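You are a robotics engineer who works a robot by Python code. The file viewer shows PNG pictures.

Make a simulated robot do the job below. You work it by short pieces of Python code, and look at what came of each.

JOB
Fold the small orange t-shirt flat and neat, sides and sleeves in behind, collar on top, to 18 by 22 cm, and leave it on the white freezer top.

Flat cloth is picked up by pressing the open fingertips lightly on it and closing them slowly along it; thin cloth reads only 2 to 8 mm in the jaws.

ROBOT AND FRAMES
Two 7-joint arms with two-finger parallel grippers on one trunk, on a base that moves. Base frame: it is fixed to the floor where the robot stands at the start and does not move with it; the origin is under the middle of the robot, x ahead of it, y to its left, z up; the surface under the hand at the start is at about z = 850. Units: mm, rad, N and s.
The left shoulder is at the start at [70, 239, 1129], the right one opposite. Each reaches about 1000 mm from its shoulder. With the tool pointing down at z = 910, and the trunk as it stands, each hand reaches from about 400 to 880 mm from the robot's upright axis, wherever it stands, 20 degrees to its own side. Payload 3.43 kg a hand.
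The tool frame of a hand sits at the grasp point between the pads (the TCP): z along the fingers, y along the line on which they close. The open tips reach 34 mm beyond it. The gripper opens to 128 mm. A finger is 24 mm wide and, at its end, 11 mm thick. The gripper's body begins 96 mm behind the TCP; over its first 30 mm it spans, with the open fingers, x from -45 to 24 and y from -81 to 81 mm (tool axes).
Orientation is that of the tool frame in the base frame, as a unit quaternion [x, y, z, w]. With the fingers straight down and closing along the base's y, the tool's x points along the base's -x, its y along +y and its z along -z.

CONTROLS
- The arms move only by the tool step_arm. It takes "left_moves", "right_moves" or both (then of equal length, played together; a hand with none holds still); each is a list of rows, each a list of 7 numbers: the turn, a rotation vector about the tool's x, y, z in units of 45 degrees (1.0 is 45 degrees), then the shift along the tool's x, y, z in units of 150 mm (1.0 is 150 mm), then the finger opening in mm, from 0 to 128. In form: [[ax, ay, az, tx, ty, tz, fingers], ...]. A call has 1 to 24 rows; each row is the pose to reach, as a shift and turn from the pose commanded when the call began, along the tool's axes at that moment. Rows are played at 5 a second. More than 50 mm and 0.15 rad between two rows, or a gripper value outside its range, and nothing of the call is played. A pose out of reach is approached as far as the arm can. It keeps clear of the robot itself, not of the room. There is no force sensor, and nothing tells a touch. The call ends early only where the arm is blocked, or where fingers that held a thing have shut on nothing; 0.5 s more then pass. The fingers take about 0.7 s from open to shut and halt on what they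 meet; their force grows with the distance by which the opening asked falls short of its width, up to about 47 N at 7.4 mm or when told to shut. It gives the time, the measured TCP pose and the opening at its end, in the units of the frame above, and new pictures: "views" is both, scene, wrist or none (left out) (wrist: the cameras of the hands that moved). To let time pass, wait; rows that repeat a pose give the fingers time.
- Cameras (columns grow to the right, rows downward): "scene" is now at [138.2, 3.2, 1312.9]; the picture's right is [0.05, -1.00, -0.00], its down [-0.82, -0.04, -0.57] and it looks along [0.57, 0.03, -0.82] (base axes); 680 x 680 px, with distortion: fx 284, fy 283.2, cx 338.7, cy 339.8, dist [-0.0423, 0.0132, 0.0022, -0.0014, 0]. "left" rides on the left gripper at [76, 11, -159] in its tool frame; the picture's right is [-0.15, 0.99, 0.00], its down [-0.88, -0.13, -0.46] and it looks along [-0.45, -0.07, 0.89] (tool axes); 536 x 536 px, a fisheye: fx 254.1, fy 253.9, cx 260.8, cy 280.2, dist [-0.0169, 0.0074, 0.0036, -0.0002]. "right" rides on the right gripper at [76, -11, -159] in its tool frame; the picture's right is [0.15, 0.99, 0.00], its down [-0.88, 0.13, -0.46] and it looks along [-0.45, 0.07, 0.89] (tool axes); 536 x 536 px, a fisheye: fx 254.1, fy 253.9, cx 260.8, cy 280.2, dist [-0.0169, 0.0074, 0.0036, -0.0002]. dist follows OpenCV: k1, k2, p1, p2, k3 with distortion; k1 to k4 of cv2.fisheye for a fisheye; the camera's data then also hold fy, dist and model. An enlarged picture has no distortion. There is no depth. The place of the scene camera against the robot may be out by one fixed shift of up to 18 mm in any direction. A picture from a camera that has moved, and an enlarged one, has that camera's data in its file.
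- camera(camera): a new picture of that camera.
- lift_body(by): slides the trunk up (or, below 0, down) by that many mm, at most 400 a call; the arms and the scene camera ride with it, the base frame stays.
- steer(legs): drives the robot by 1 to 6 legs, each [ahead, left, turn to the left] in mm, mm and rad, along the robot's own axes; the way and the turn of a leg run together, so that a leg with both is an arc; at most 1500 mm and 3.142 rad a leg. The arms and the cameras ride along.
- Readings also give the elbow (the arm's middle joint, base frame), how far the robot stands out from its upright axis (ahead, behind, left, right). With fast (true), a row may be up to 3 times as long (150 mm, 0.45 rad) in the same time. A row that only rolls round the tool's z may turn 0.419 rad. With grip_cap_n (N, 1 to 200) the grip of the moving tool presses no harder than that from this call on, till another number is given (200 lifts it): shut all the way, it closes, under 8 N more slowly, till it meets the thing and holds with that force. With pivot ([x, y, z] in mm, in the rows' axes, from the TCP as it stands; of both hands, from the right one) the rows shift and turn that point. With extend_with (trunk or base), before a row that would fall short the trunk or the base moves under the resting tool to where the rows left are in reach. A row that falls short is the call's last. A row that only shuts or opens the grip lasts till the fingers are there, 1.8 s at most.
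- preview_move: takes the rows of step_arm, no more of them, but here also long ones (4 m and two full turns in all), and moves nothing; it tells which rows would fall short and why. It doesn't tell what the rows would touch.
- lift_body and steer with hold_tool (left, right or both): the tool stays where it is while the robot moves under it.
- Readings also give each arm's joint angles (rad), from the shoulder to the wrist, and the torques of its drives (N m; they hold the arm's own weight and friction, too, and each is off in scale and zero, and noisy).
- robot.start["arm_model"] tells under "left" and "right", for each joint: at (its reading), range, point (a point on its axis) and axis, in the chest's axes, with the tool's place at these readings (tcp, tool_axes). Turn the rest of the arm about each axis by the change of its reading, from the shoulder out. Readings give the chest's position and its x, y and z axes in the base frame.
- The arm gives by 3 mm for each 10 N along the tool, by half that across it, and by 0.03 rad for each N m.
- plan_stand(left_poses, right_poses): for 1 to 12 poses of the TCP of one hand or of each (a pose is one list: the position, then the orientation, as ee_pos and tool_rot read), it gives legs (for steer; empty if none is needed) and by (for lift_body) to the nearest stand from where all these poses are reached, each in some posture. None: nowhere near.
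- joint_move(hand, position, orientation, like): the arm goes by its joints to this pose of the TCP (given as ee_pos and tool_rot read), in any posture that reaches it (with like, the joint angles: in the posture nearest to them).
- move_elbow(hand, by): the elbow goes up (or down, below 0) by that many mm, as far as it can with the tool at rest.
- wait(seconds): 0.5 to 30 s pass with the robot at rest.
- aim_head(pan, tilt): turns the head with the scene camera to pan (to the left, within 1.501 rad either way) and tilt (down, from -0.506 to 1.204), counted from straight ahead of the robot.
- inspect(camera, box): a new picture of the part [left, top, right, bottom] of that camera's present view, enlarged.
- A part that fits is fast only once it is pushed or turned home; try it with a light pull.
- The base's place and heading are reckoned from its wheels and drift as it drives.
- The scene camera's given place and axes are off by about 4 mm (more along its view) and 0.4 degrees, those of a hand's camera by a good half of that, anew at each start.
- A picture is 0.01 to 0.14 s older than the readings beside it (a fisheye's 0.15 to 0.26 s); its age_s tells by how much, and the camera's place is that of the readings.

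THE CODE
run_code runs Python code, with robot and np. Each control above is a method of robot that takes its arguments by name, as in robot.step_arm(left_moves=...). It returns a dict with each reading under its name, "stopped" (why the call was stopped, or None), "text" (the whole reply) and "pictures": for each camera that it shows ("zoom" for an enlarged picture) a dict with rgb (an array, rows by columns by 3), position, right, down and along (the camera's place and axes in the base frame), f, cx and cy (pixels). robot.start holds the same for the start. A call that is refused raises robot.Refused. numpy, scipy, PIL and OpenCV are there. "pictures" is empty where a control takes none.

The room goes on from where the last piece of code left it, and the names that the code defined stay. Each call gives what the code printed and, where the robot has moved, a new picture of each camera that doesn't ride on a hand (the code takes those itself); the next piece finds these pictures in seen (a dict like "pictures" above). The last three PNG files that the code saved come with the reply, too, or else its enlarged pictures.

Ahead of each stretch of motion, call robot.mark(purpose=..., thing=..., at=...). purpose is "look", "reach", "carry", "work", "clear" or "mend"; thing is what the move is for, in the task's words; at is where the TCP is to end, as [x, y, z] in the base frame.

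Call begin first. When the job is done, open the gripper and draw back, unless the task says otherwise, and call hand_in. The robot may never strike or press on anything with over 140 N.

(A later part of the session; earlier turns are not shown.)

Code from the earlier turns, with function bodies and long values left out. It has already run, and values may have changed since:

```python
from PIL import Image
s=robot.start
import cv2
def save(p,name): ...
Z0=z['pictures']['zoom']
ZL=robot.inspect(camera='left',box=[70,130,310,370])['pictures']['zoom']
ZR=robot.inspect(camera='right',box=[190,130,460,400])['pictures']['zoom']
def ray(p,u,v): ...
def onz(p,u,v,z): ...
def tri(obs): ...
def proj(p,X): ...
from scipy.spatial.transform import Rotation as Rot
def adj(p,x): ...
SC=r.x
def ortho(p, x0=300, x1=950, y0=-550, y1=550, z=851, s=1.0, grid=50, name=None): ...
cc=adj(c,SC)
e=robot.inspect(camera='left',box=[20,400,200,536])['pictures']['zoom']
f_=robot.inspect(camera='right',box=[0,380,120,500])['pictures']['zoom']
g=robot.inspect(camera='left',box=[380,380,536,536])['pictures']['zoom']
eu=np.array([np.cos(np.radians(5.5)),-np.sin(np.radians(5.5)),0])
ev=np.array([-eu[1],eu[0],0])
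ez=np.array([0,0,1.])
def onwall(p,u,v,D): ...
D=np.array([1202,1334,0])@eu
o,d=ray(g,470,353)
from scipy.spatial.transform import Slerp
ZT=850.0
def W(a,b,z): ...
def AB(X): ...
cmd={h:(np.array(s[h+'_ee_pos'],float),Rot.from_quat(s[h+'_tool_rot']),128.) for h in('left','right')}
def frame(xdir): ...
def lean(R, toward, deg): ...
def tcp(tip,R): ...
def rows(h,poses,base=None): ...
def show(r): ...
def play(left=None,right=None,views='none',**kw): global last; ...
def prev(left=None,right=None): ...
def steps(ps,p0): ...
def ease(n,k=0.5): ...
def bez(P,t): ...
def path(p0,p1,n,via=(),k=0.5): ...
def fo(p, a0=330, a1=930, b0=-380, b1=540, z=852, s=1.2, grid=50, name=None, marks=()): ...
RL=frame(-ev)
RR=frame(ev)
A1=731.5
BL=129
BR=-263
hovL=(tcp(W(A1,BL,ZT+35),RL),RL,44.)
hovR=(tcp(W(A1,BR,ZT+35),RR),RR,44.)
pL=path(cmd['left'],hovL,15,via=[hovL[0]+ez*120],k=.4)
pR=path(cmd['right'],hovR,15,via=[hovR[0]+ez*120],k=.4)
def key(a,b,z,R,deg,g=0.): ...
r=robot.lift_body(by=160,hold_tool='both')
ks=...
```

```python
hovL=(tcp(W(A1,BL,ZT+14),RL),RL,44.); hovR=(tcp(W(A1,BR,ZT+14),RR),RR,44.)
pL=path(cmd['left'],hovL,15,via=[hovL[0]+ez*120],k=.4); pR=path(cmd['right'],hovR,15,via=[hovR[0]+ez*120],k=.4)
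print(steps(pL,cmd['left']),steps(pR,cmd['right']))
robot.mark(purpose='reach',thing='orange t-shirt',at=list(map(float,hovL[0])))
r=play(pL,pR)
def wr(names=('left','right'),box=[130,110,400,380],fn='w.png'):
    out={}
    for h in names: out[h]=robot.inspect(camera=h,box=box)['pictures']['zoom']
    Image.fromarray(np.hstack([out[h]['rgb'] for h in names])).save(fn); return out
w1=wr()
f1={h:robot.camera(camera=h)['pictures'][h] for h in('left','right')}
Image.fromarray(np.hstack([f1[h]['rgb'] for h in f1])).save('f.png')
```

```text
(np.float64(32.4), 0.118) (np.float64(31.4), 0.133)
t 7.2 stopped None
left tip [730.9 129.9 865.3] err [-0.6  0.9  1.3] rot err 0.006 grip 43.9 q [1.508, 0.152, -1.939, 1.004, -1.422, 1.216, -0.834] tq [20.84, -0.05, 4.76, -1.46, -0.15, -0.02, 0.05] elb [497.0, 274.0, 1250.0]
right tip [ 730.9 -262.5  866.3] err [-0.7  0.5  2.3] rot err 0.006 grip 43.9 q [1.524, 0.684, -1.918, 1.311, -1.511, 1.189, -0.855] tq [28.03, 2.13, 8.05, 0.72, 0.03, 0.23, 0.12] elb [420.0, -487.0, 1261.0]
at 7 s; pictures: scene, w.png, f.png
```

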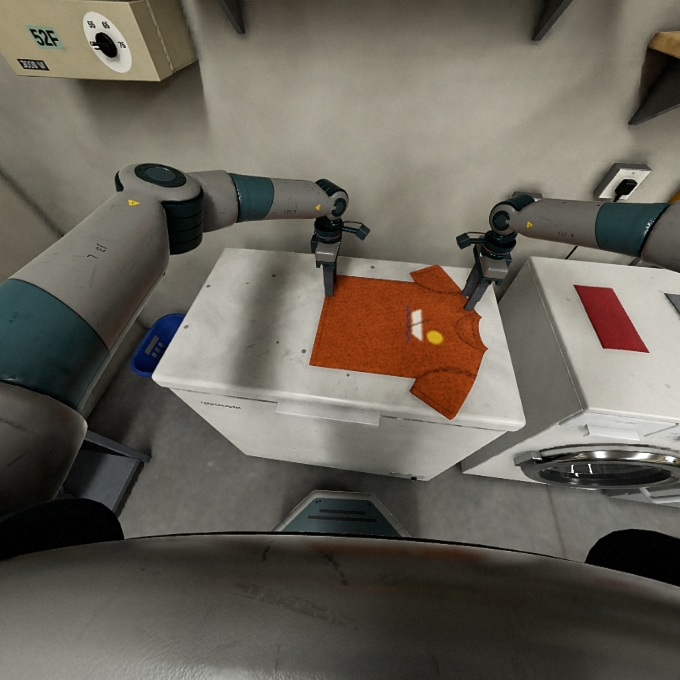

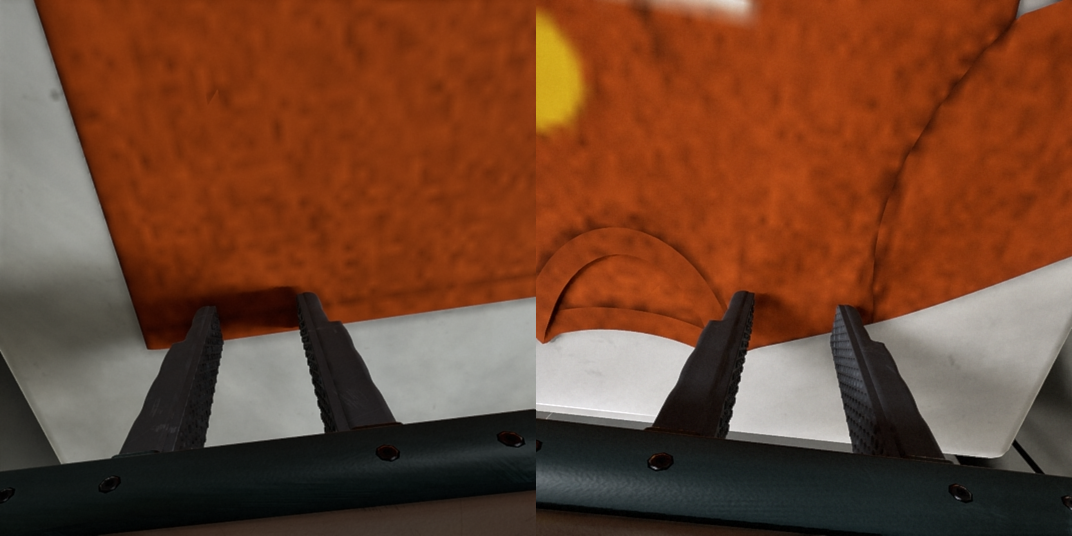

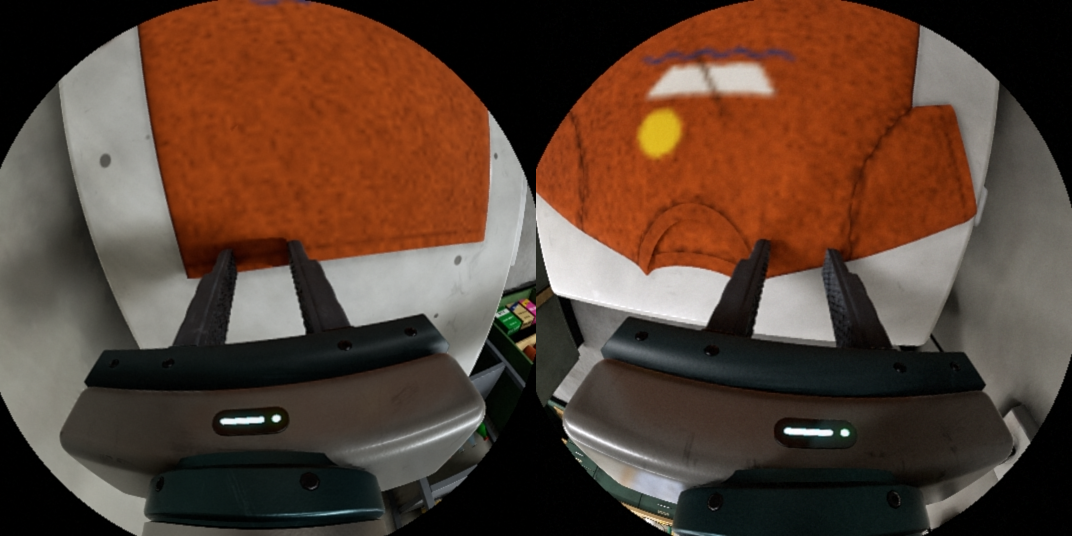

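```python
print('spotA',tri([(f1['left'],458,260),(ZL,502,219),(ZR,405,321)]))
print('spotB',tri([(f1['left'],496,156),(ZL,396,176.5),(ZR,345,264)]))
print('hem far',tri([(w1['left'],147,349),(ZL,485,419)]))
print('sun',tri([(f1['right'],124,133),(ZL,244.5,303.5),(ZR,147,327)]))
print('neck near',tri([(f1['right'],111.5,275),(ZL,138,296),(ZR,47,295)]))
print('far spot',tri([(f1['left'],105,160.5),(ZL,404,449)]))
fo(f1['left'],440,900,-60,220,s=1.6,name='o1.png',marks=[(A1,BL)])
fo(f1['right'],440,920,-350,-60,s=1.6,name='o2.png',marks=[(A1,BR)])
Image.fromarray(np.hstack([np.array(Image.open('o1.png'))[:730],np.array(Image.open('o2.png'))[32:762]])).save('o3.png')
```

```text
spotA (array([526.2, 116.2, 849.8]), [0.7, 0.7, 0.7])
spotB (array([461.8,   1.6, 849. ]), [1.5, 1.4, 1.0])
hem far (array([810.5,  65.4, 857.1]), [0.3, 0.3])
sun (array([ 581.4, -224.9,  854.3]), [0.6, 0.4, 0.9])
neck near (array([ 552.2, -359.2,  853.4]), [0.8, 1.8, 1.7])
far spot (array([845.3, -63.7, 861.6]), [1.7, 1.7])
at 7 s; pictures: o1.png, o2.png, o3.png
```

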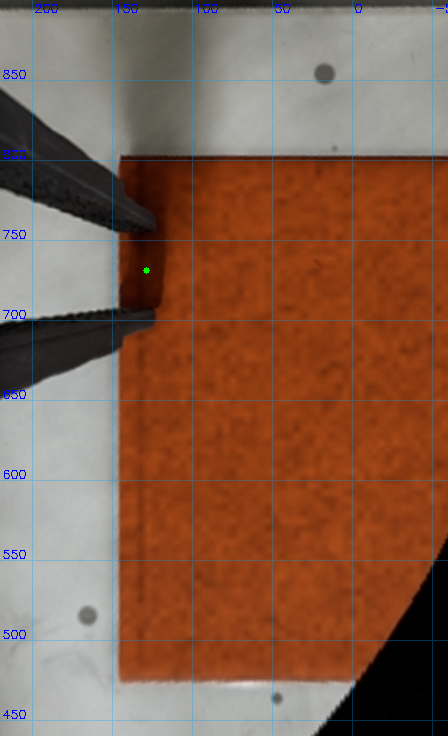

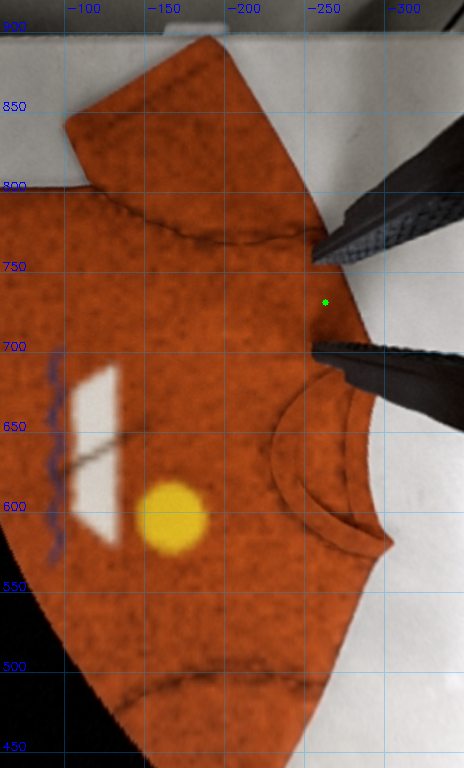

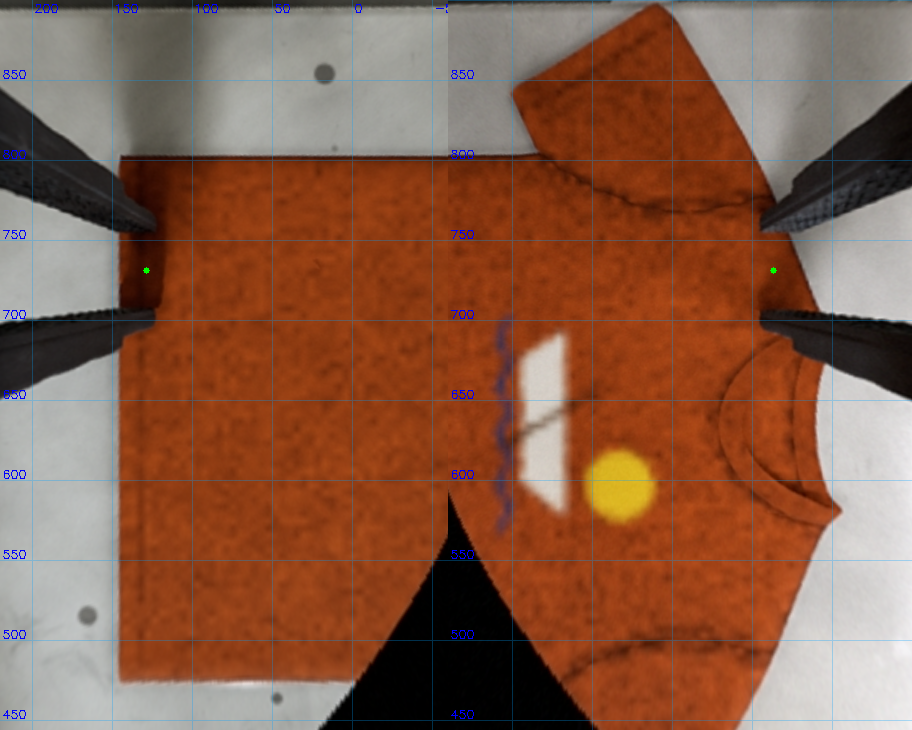

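```python
A1=730.
def tipP(a,b,z,R,g): return (tcp(W(a,b,z),R),R,float(g))
robot.mark(purpose='reach',thing='orange t-shirt',at=list(map(float,tipP(A1,BL,849,RL,44)[0])))
r=play([tipP(A1,BL,z_,RL,44) for z_ in(857,852,849.5)],[tipP(A1,BR,z_,RR,44) for z_ in(857,852,849.5)])
w2=wr(box=[180,170,350,340])
```

```text
t 8.4 stopped None
left tip [729.2 129.7 853.4] err [-0.8  0.7  3.9] rot err 0.007 grip 43.9 q [1.489, 0.147, -1.943, 0.991, -1.431, 1.204, -0.836] tq [18.75, -0.3, 3.9, -0.66, 0.08, -0.44, 0.04] elb [496.0, 272.0, 1242.0]
right tip [ 729.2 -262.8  853. ] err [-0.9  0.3  3.5] rot err 0.006 grip 43.9 q [1.503, 0.679, -1.92, 1.299, -1.52, 1.169, -0.857] tq [26.68, 1.39, 7.37, -0.58, 0.22, 0.12, 0.05] elb [421.0, -485.0, 1254.0]
at 8 s; pictures: scene, w.png
```

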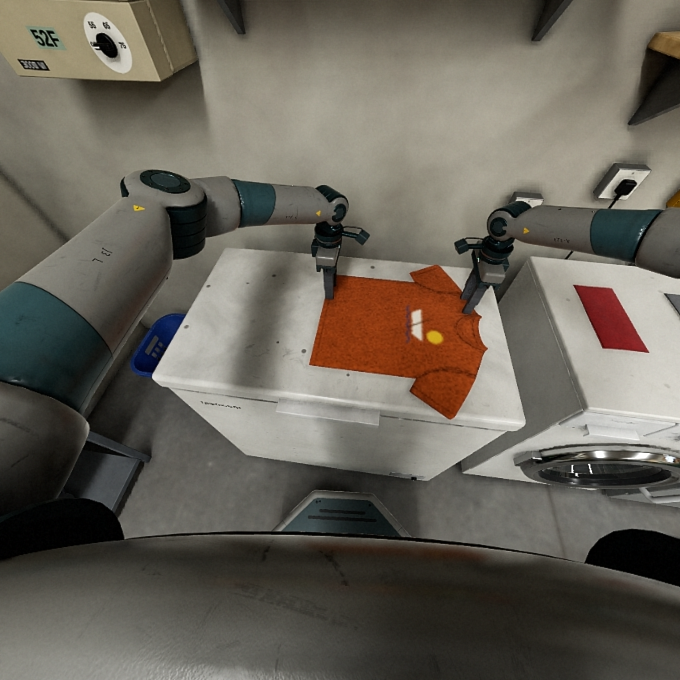

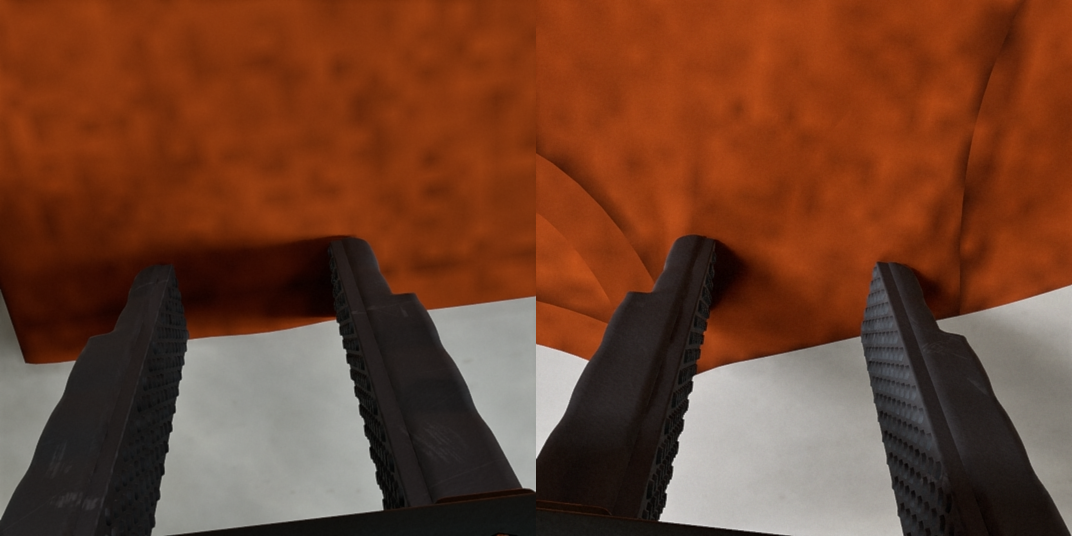

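```python
robot.mark(purpose='work',thing='orange t-shirt',at=list(map(float,tipP(A1,BL,849,RL,44)[0])))
gs=[40,36,32,28,24,20,16,12,0,0]
r=play([tipP(A1,BL,848.5,RL,g) for g in gs],[tipP(A1,BR,848.5,RR,g) for g in gs])
w2=wr(box=[150,130,380,360])
zz=robot.inspect(camera='scene',box=[290,240,510,430])['pictures']['zoom']; save(zz,'z.png')
```

```text
t 15.3 stopped None
left tip [729.8 129.6 853.3] err [-0.1  0.5  4.8] rot err 0.005 grip 3.7 q [1.487, 0.143, -1.941, 0.979, -1.428, 1.21, -0.843] tq [17.81, -0.53, 3.93, -0.97, 0.09, 0.07, 0.06] elb [496.0, 270.0, 1241.0]
right tip [ 729.1 -262.   852.8] err [-0.8  1.1  4.3] rot err 0.004 grip 4.4 q [1.501, 0.674, -1.918, 1.29, -1.517, 1.176, -0.864] tq [26.09, 1.67, 6.67, 0.46, 0.09, 0.15, 0.09] elb [422.0, -483.0, 1253.0]
at 15 s; pictures: scene, w.png, z.png
```

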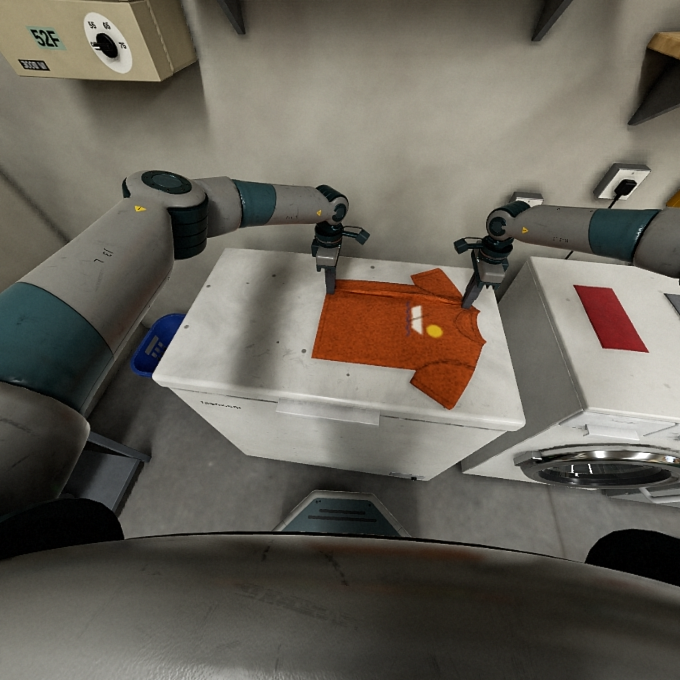

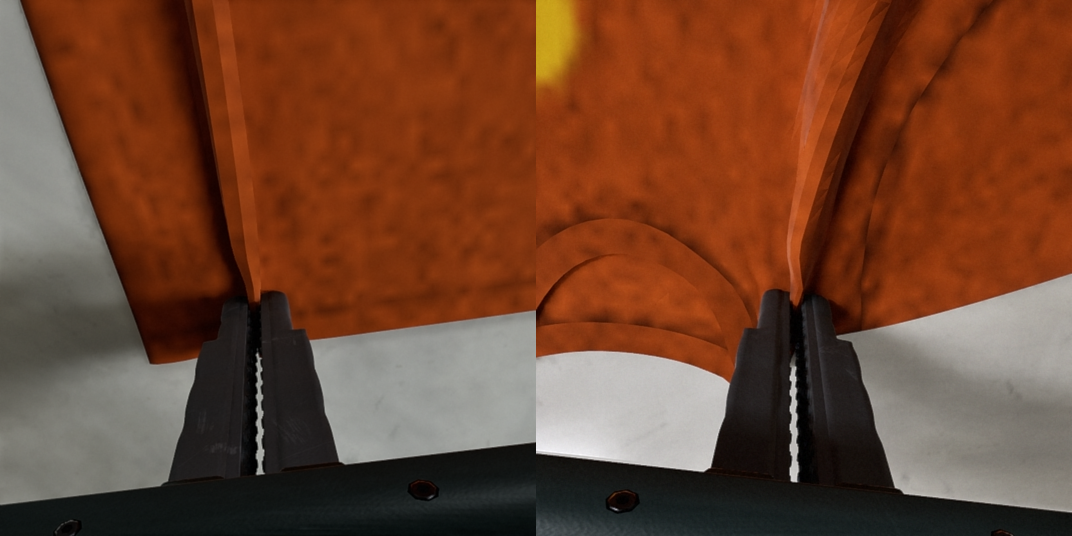

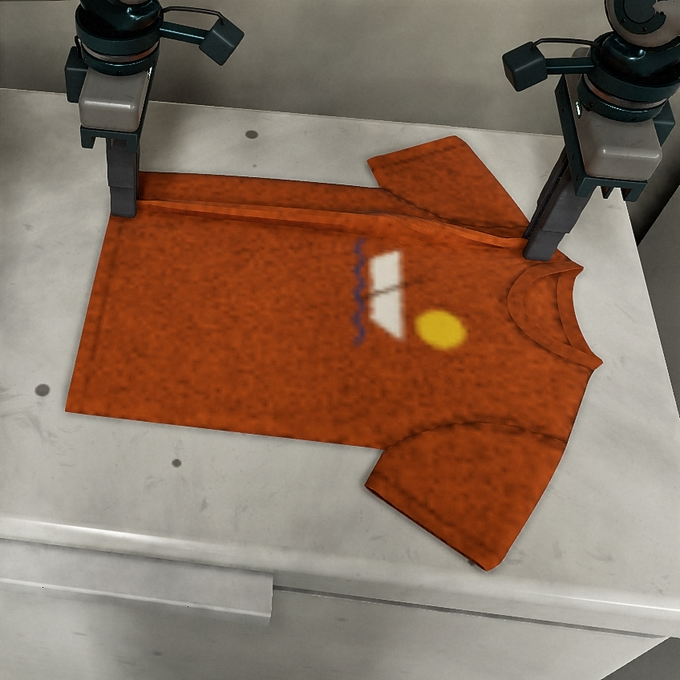

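```python
fo(adj(zz,SC),340,920,-360,200,s=1.6,name='o.png',marks=[(A1,BL),(A1,BR)])
DB=120; AF=490; AT=AF+372; ZTOP=1208
n=20
def both(fn,ts): 
    return [fn(t,BL,RL) for t in ts],[fn(t,BR,RR) for t in ts]
def up(t,b,R):
    q=bez([(A1,0,848.5),(A1,0,1000),(A1+20,DB*.7,ZTOP),(AT,DB,ZTOP)],t)
    return key(q[0],b+q[1],q[2],R,35*(t*t*(3-2*t)))
pL,pR=both(up,ease(n,.75))
print(steps(pL,cmd['left']),steps(pR,cmd['right']))
prev(pL,pR)
robot.mark(purpose='work',thing='orange t-shirt',at=list(map(float,pL[-1][0])))
r=play(pL,pR)
zz=robot.inspect(camera='scene',box=[220,90,500,370])['pictures']['zoom']; save(zz,'z.png')
def fish(fn='f.png'):
    f={h:robot.camera(camera=h)['pictures'][h] for h in('left','right')}
    Image.fromarray(np.hstack([f[h]['rgb'] for h in f])).save(fn); return f
f2=fish()
```

```text
(np.float64(32.4), 0.062) (np.float64(32.4), 0.062)
every row is in reach
t 19.9 stopped None
left tip [ 860.5  250.6 1210. ] err [-1.4  1.8  1.9] rot err 0.006 grip 3.7 q [1.936, 0.424, -1.861, 1.215, -1.616, 1.086, -0.829] tq [18.93, -1.17, 5.46, -3.05, -0.78, -0.77, 0.11] elb [450.0, 388.0, 1425.0]
right tip [ 860.1 -141.1 1210.4] err [-1.8  2.3  2.3] rot err 0.007 grip 4.4 q [1.936, 0.543, -1.801, 1.408, -1.778, 1.232, -0.559] tq [29.68, -1.73, 8.74, -1.95, -0.62, -0.17, 0.12] elb [431.0, -434.0, 1420.0]
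at 21 s; pictures: scene, o.png, z.png, f.png
```

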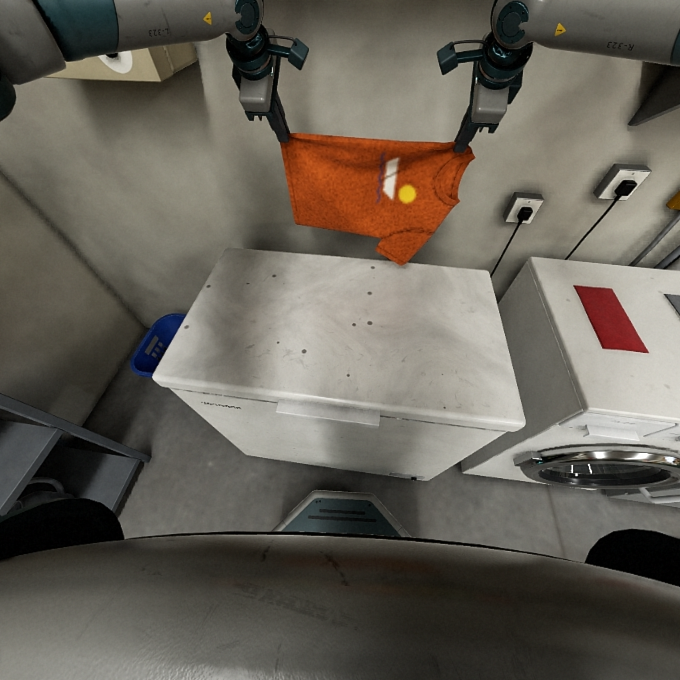

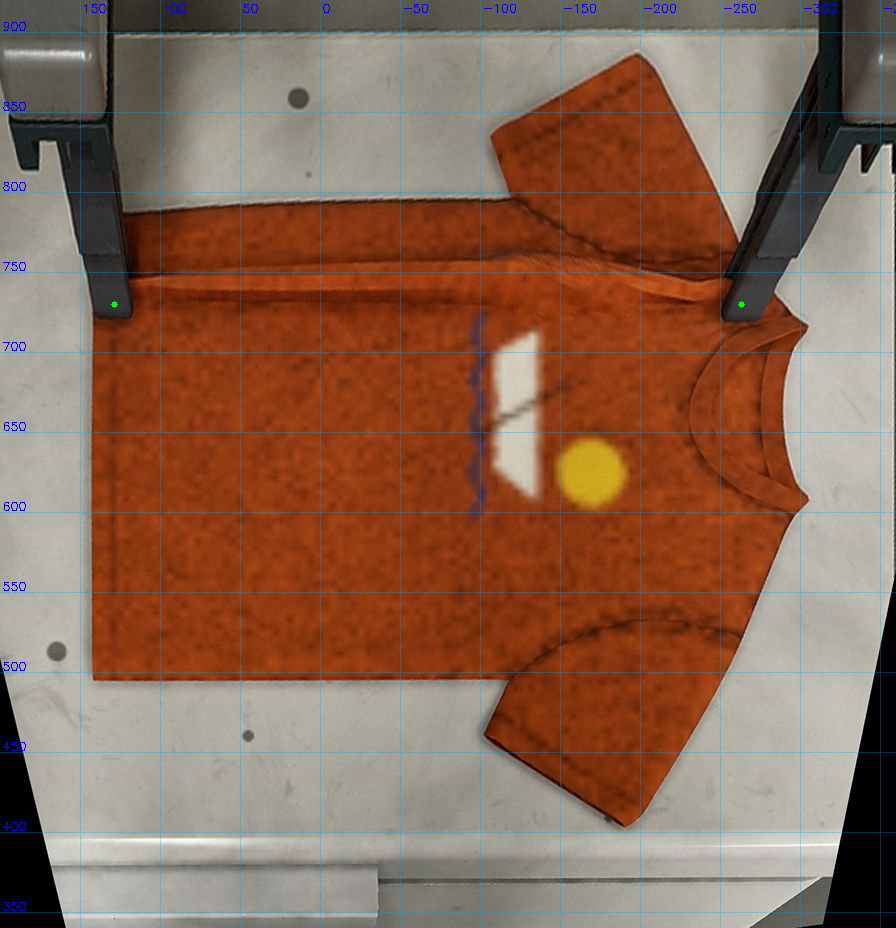

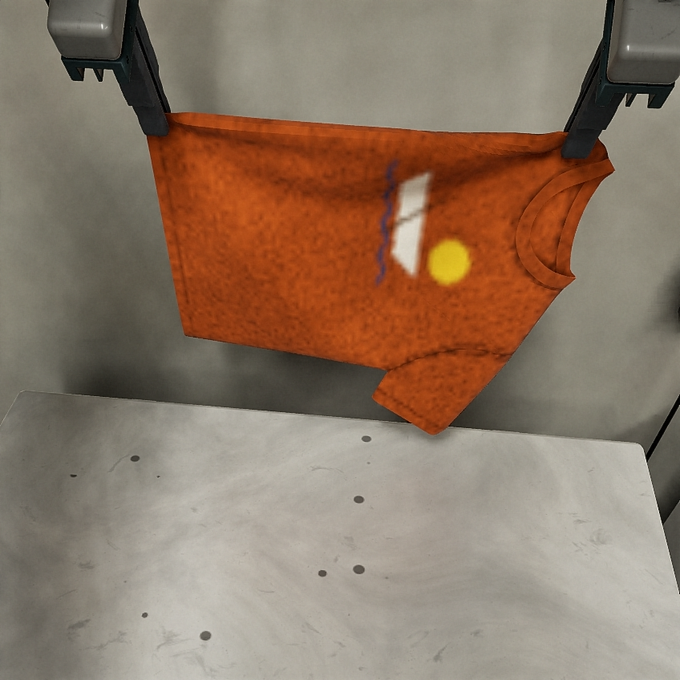

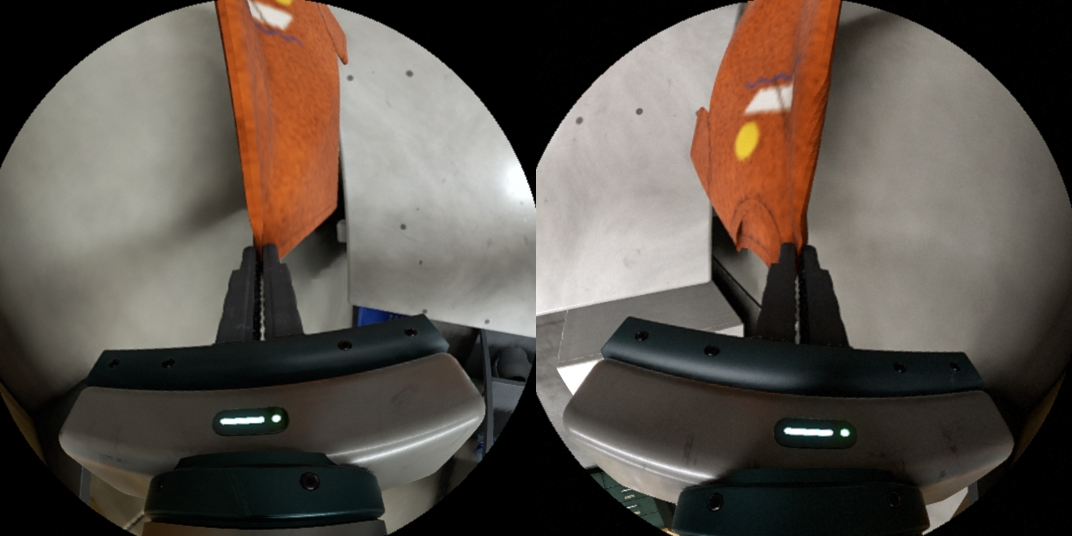

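```python
za=adj(zz,SC)
X,e_=tri([(za,436,435),(f2['left'],347,65),(f2['right'],156,155)]);print('tip',AB(X),e_)
X,e_=tri([(za,372,398),(f2['right'],163,109)]);print('cuff low',AB(X),e_)
X,e_=tri([(za,185,335),(f2['left'],338,206)]);print('hem',AB(X),e_)
w=wr(box=[100,0,400,300])
```

```text
tip [863.7 -56.9 841.9] [29.4, 39.6, 17.7]
cuff low [835.6  10.9 935. ] [2.0, 2.0]
hem [874.1 257.  976.1] [1.8, 1.8]
at 21 s; pictures: w.png
```

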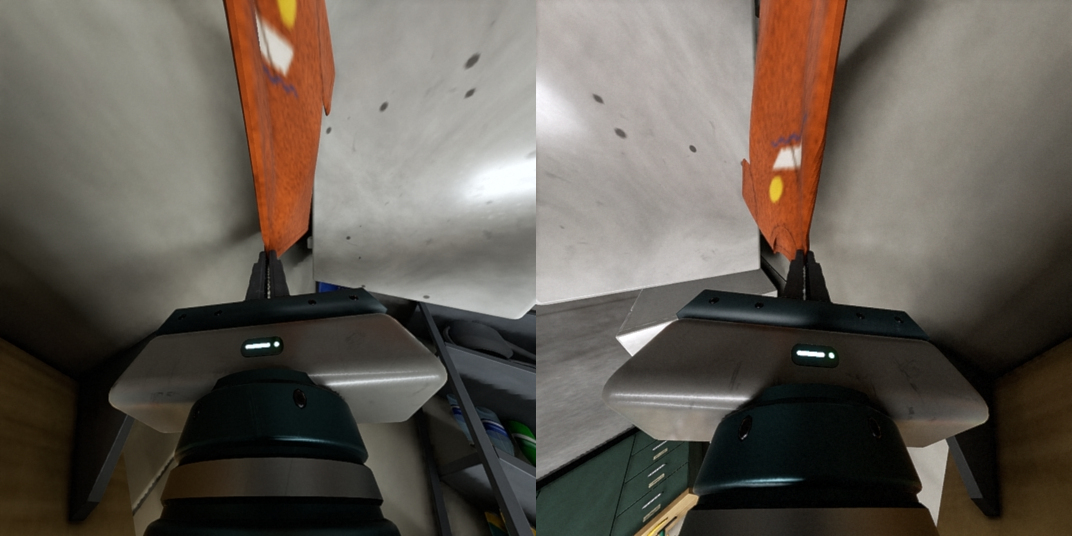

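```python
from scipy.interpolate import PchipInterpolator
K=np.array([(AT,ZTOP),(852,1186),(792,1148),(650,1014),(530,897),(AF,863)],float)
sK=np.r_[0,np.cumsum(np.linalg.norm(np.diff(K,axis=0),axis=1))];sK/=sK[-1]
PK=PchipInterpolator(sK,K)
def dn(t,b,R):
    a,z_=PK(t); return key(a,b+DB,z_,R,35)
pL,pR=both(dn,ease(24,.6))
print(steps(pL,cmd['left']),steps(pR,cmd['right']))
prev(pL,pR)
robot.mark(purpose='work',thing='orange t-shirt',at=list(map(float,pL[-1][0])))
r=play(pL,pR)
def zoom(box,fn='z.png'):
    q=robot.inspect(camera='scene',box=box)['pictures']['zoom']; 
    if fn: save(q,fn)
    return adj(q,SC)
za=zoom([230,220,470,460])
f2=fish()
```

```text
(np.float64(27.8), 0.0) (np.float64(27.8), 0.0)
every row is in reach
t 27.0 stopped None
left tip [489.4 250.2 863.8] err [-0.5  1.2  0.8] rot err 0.003 grip 3.7 q [1.384, 0.805, -2.117, 2.398, -2.82, 1.339, 0.25] tq [10.75, 0.97, 3.96, 3.26, -0.86, 0.32, 0.0] elb [378.0, 529.0, 1215.0]
right tip [ 489.7 -142.7  864.1] err [-0.3  0.4  1. ] rot err 0.004 grip 4.4 q [1.358, 0.649, -2.152, 2.47, -2.789, 1.618, 0.557] tq [18.95, 2.07, 5.28, 5.46, -0.52, 0.64, 0.1] elb [416.0, -477.0, 1197.0]
at 27 s; pictures: scene, z.png, f.png
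```

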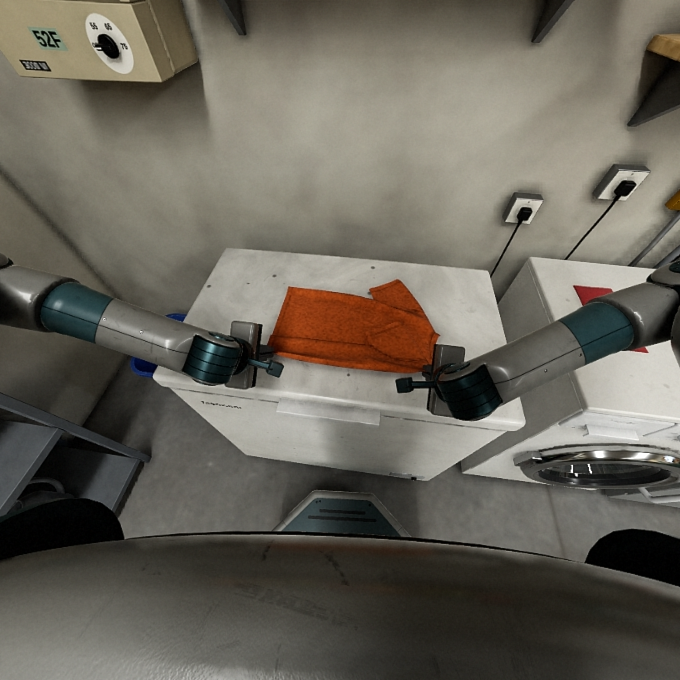

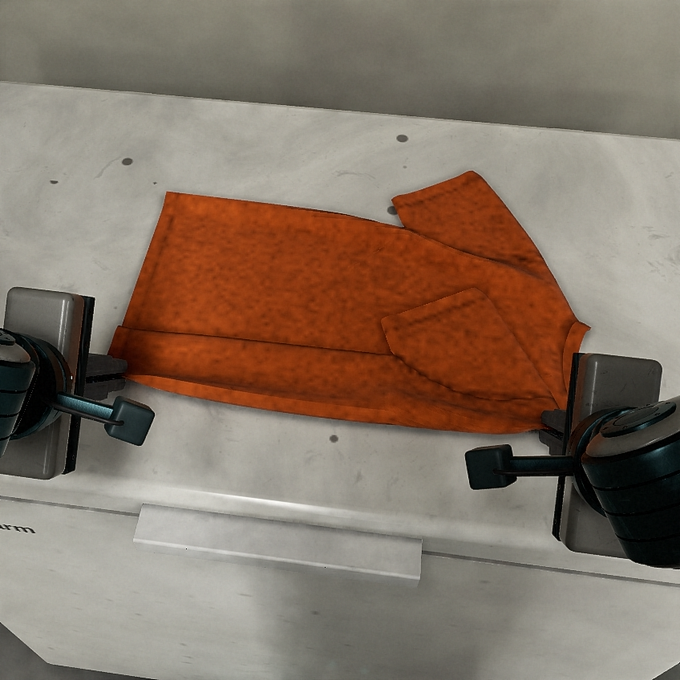

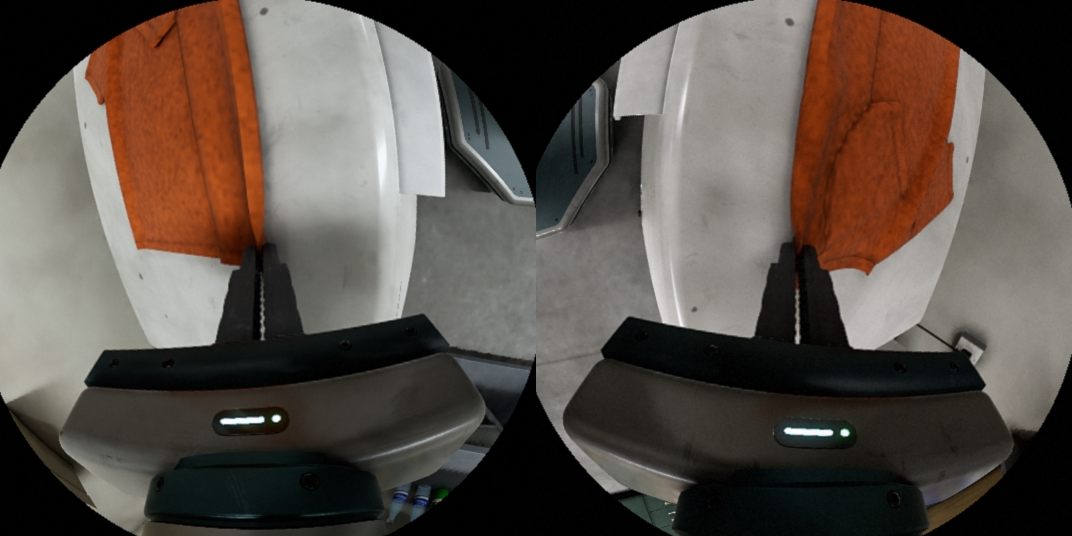

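```python
fo(za,400,900,-250,330,z=854,s=1.6,name='o.png')
zb=zoom([350,265,450,365])
w=robot.inspect(camera='right',box=[260,60,460,300])['pictures']['zoom']; save(w,'w.png')
```

```text
at 27 s; pictures: o.png, z.png, w.png
```

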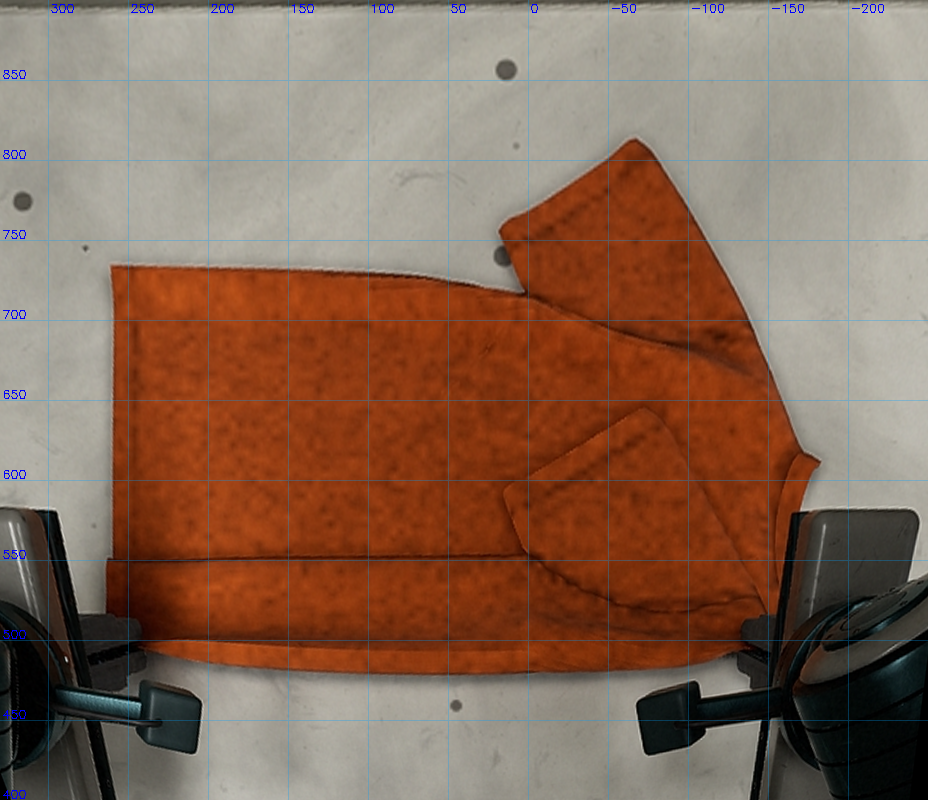

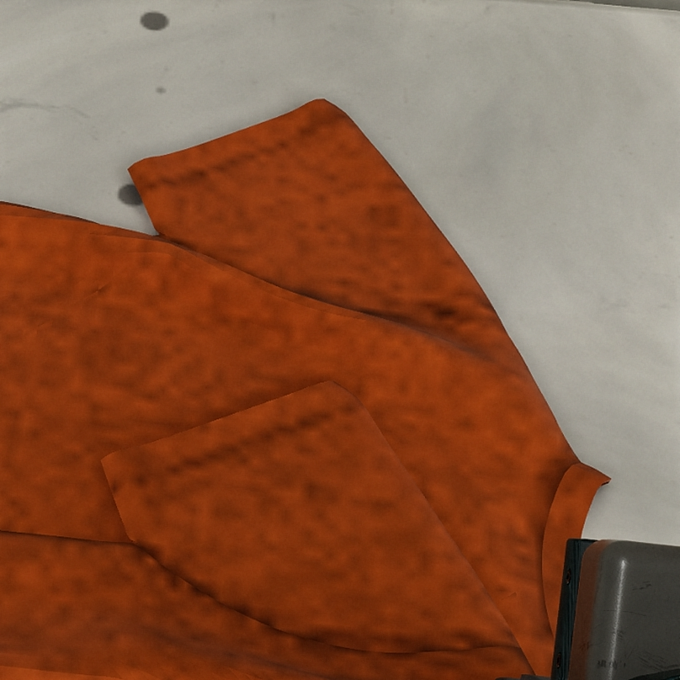

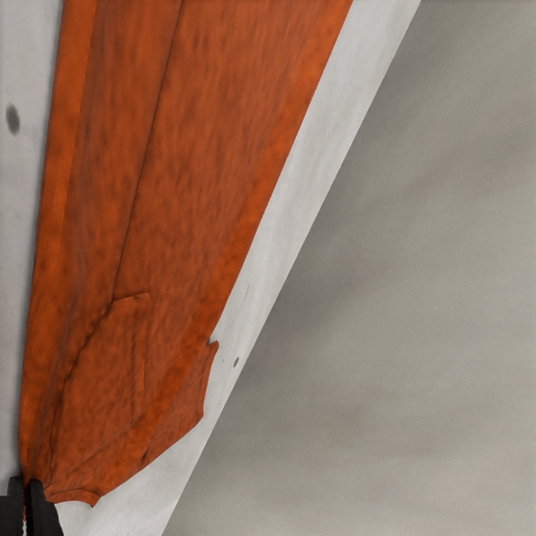

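```python
def kk(a,b,z,R,deg,g): return key(a,b,z,R,deg,float(g))
def spline(keys,n,R,k=.4):
    # keys: rows of a,b,z,lean,grip
    K=np.array(keys,float); d=np.linalg.norm(np.diff(K[:,:3],axis=0),axis=1)+2.5*np.abs(np.diff(K[:,3]))
    t=np.r_[0,np.cumsum(d)];t/=t[-1]; P=PchipInterpolator(t,K)
    return [kk(q[0],q[1],q[2],R,q[3],q[4]) for q in P(ease(n,k))]
bl,br=BL+DB,BR+DB
oL=[kk(AF,bl,864,RL,35,18),kk(AF,bl+10,865,RL,35,18),kk(AF,bl+28,868,RL,34,18)]
oR=[kk(AF,br,864,RR,35,18),kk(AF,br-12,865,RR,35,18),kk(AF,br-32,869,RR,34,18)]
pL=oL+spline([(AF,bl+28,868,34,18),(AF+8,bl+42,900,27,22),(590,bl+30,940,10,28),(670,bl+8,925,2,32)],9,RL,.3)
pR=oR+spline([(AF,br-32,869,34,18),(AF+8,br-48,902,27,22),(620,br-10,950,10,28),(750,-85,925,2,32)],9,RR,.3)
print(steps(pL,cmd['left']),steps(pR,cmd['right']))
prev(pL,pR)
robot.mark(purpose='clear',thing='orange t-shirt',at=list(map(float,pL[-1][0])))
r=play(pL,pR)
za=zoom([240,230,460,450])
fo(za,400,900,-250,330,z=854,s=1.6,name='o.png')
f2=fish()
```

```text
(np.float64(34.0), 0.082) (np.float64(47.3), 0.089)
every row is in reach
t 30.7 stopped None
left tip [669.  257.3 926.1] err [-1.1  0.5  1.1] rot err 0.003 grip 32.6 q [1.658, 0.52, -1.97, 1.475, -1.487, 1.196, -0.738] tq [18.47, -0.76, 5.48, -1.2, -0.14, -0.16, 0.02] elb [456.0, 426.0, 1310.0]
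right tip [748.9 -84.3 926.4] err [-1.1  1.   1.4] rot err 0.006 grip 30.3 q [1.614, 0.38, -1.923, 1.241, -1.457, 1.244, -0.634] tq [30.49, 0.32, 8.16, 0.13, -0.12, 0.02, 0.15] elb [479.0, -370.0, 1296.0]
at 31 s; pictures: scene, z.png, o.png, f.png
```

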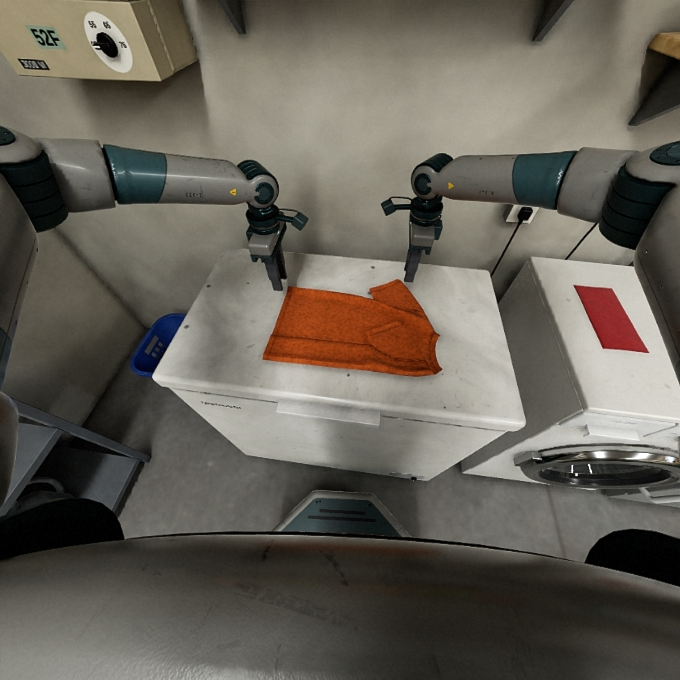

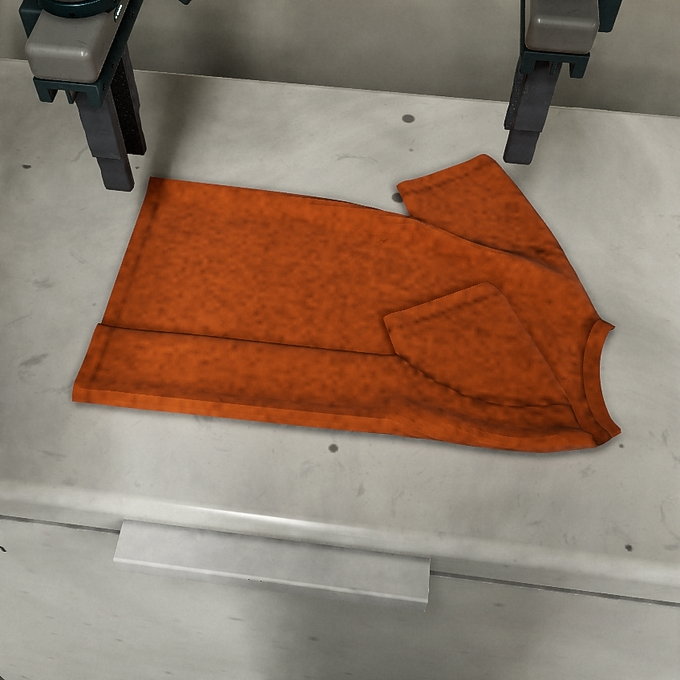

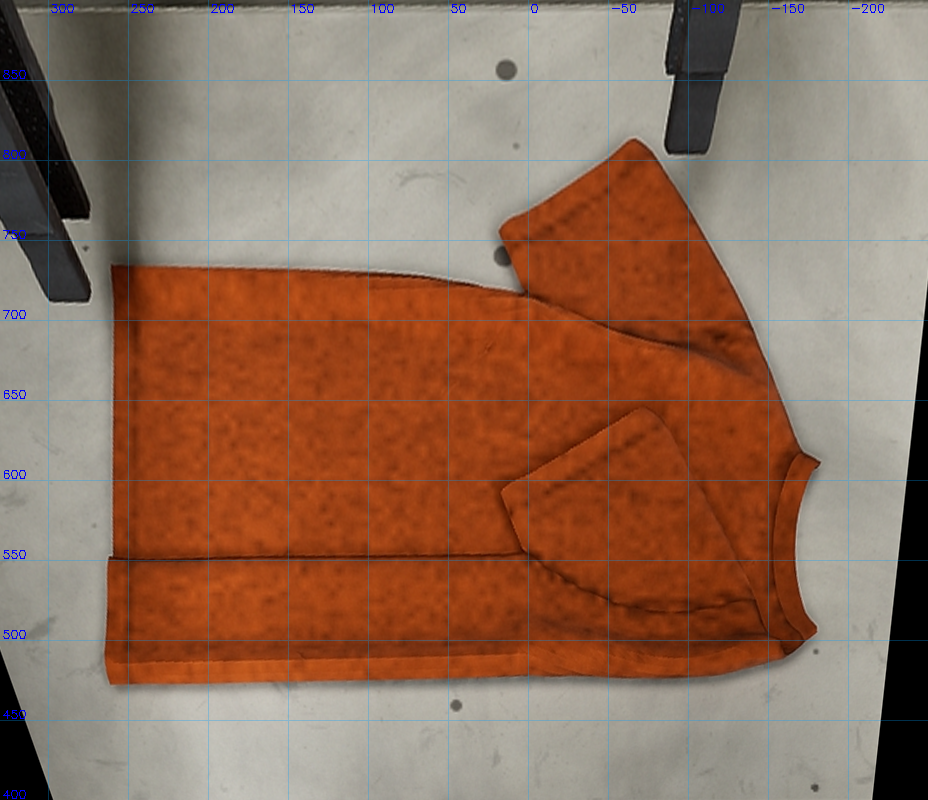

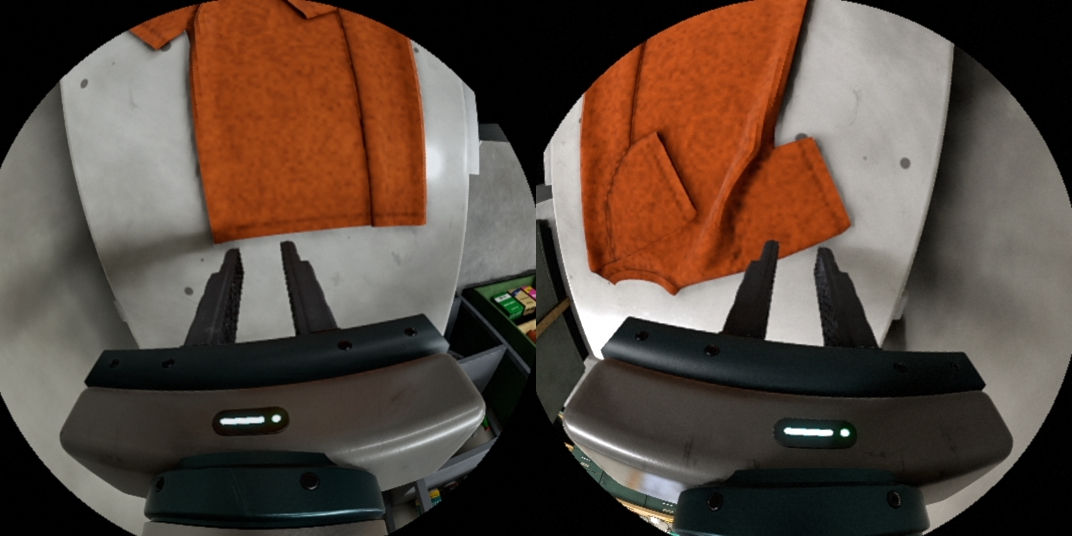

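```python
wl=robot.inspect(camera='left',box=[170,30,450,310])['pictures']['zoom']
wr_=robot.inspect(camera='right',box=[30,60,330,360])['pictures']['zoom']
Image.fromarray(np.hstack([wl['rgb'],wr_['rgb']])).save('w.png')
fo(wl,440,800,60,300,z=853,s=2,name='o1.png',grid=20)
fo(wr_,440,860,-210,60,z=853,s=2,name='o2.png',grid=20)
```

```text
at 31 s; pictures: w.png, o1.png, o2.png
```

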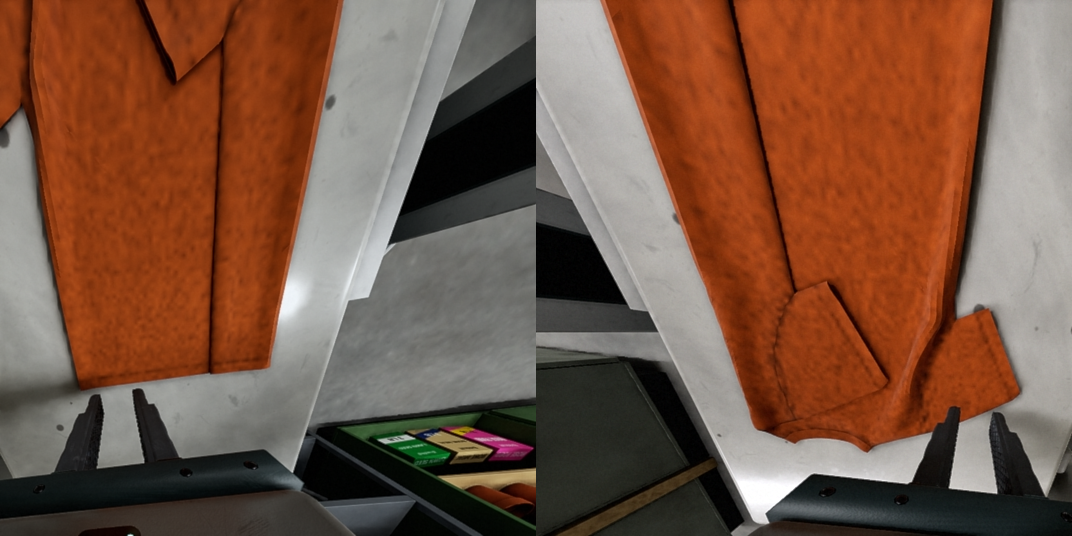

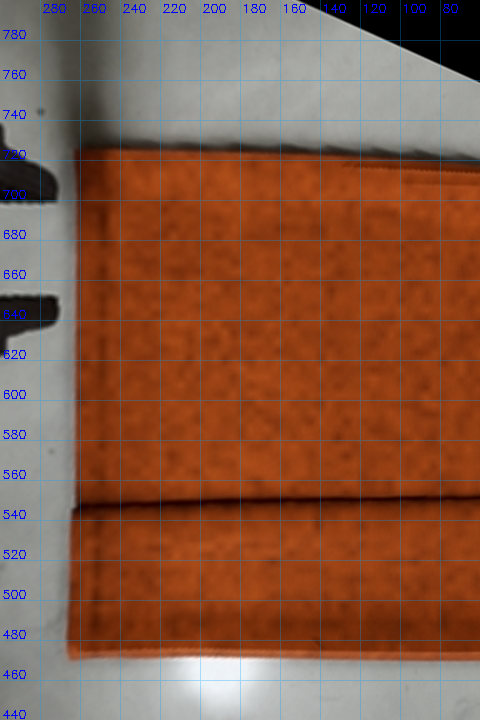

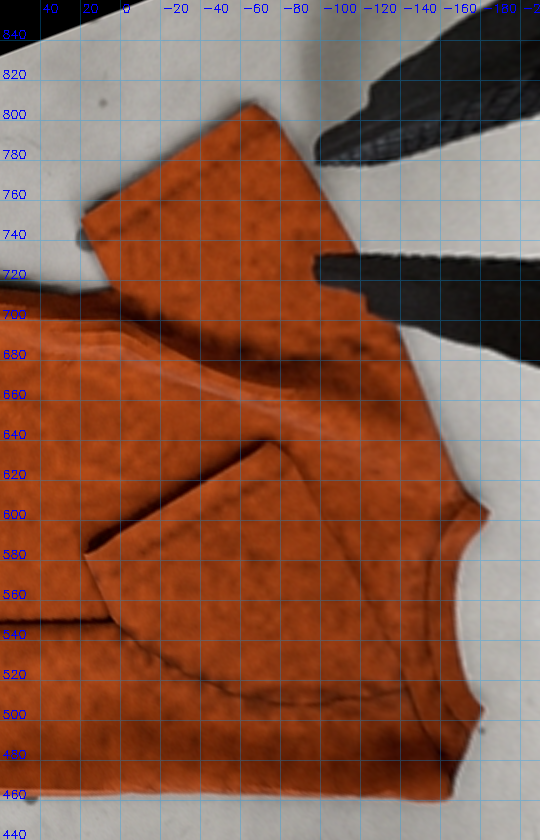

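```python
aL,bL,aR,bR=704.,248.,784.,-64.
pL=spline([(670,bl+8,925,2,32.6),(698,bL+1,890,0,32.6),(aL,bL,862,0,32.6)],4,RL,.2)+[kk(aL,bL,z_,RL,0,32.6) for z_ in(854,850,848.5)]
pR=spline([(750,-85,925,2,34),(779,bR-3,890,0,34),(aR,bR,862,0,34)],4,RR,.2)+[kk(aR,bR,z_,RR,0,34) for z_ in(854,850,848.5)]
print(steps(pL,cmd['left']),steps(pR,cmd['right']))
robot.mark(purpose='reach',thing='orange t-shirt',at=list(map(float,pL[-1][0])))
r=play(pL,pR)
w2=wr(box=[180,170,350,340])
```

```text
(np.float64(19.6), 0.019) (np.float64(20.6), 0.019)
t 32.3 stopped None
left tip [703.5 249.1 853.1] err [-0.5  1.1  4.6] rot err 0.004 grip 32.6 q [1.515, 0.398, -1.958, 1.194, -1.468, 1.168, -0.883] tq [16.52, -0.29, 3.59, -0.71, 0.03, -0.19, -0.04] elb [475.0, 377.0, 1254.0]
right tip [783.7 -63.9 852.7] err [-0.4  0.1  4.2] rot err 0.003 grip 34.3 q [1.461, 0.216, -1.899, 0.857, -1.424, 1.229, -0.843] tq [28.07, 0.12, 5.62, -0.16, 0.04, 0.18, 0.03] elb [491.0, -301.0, 1232.0]
at 32 s; pictures: scene, w.png
```

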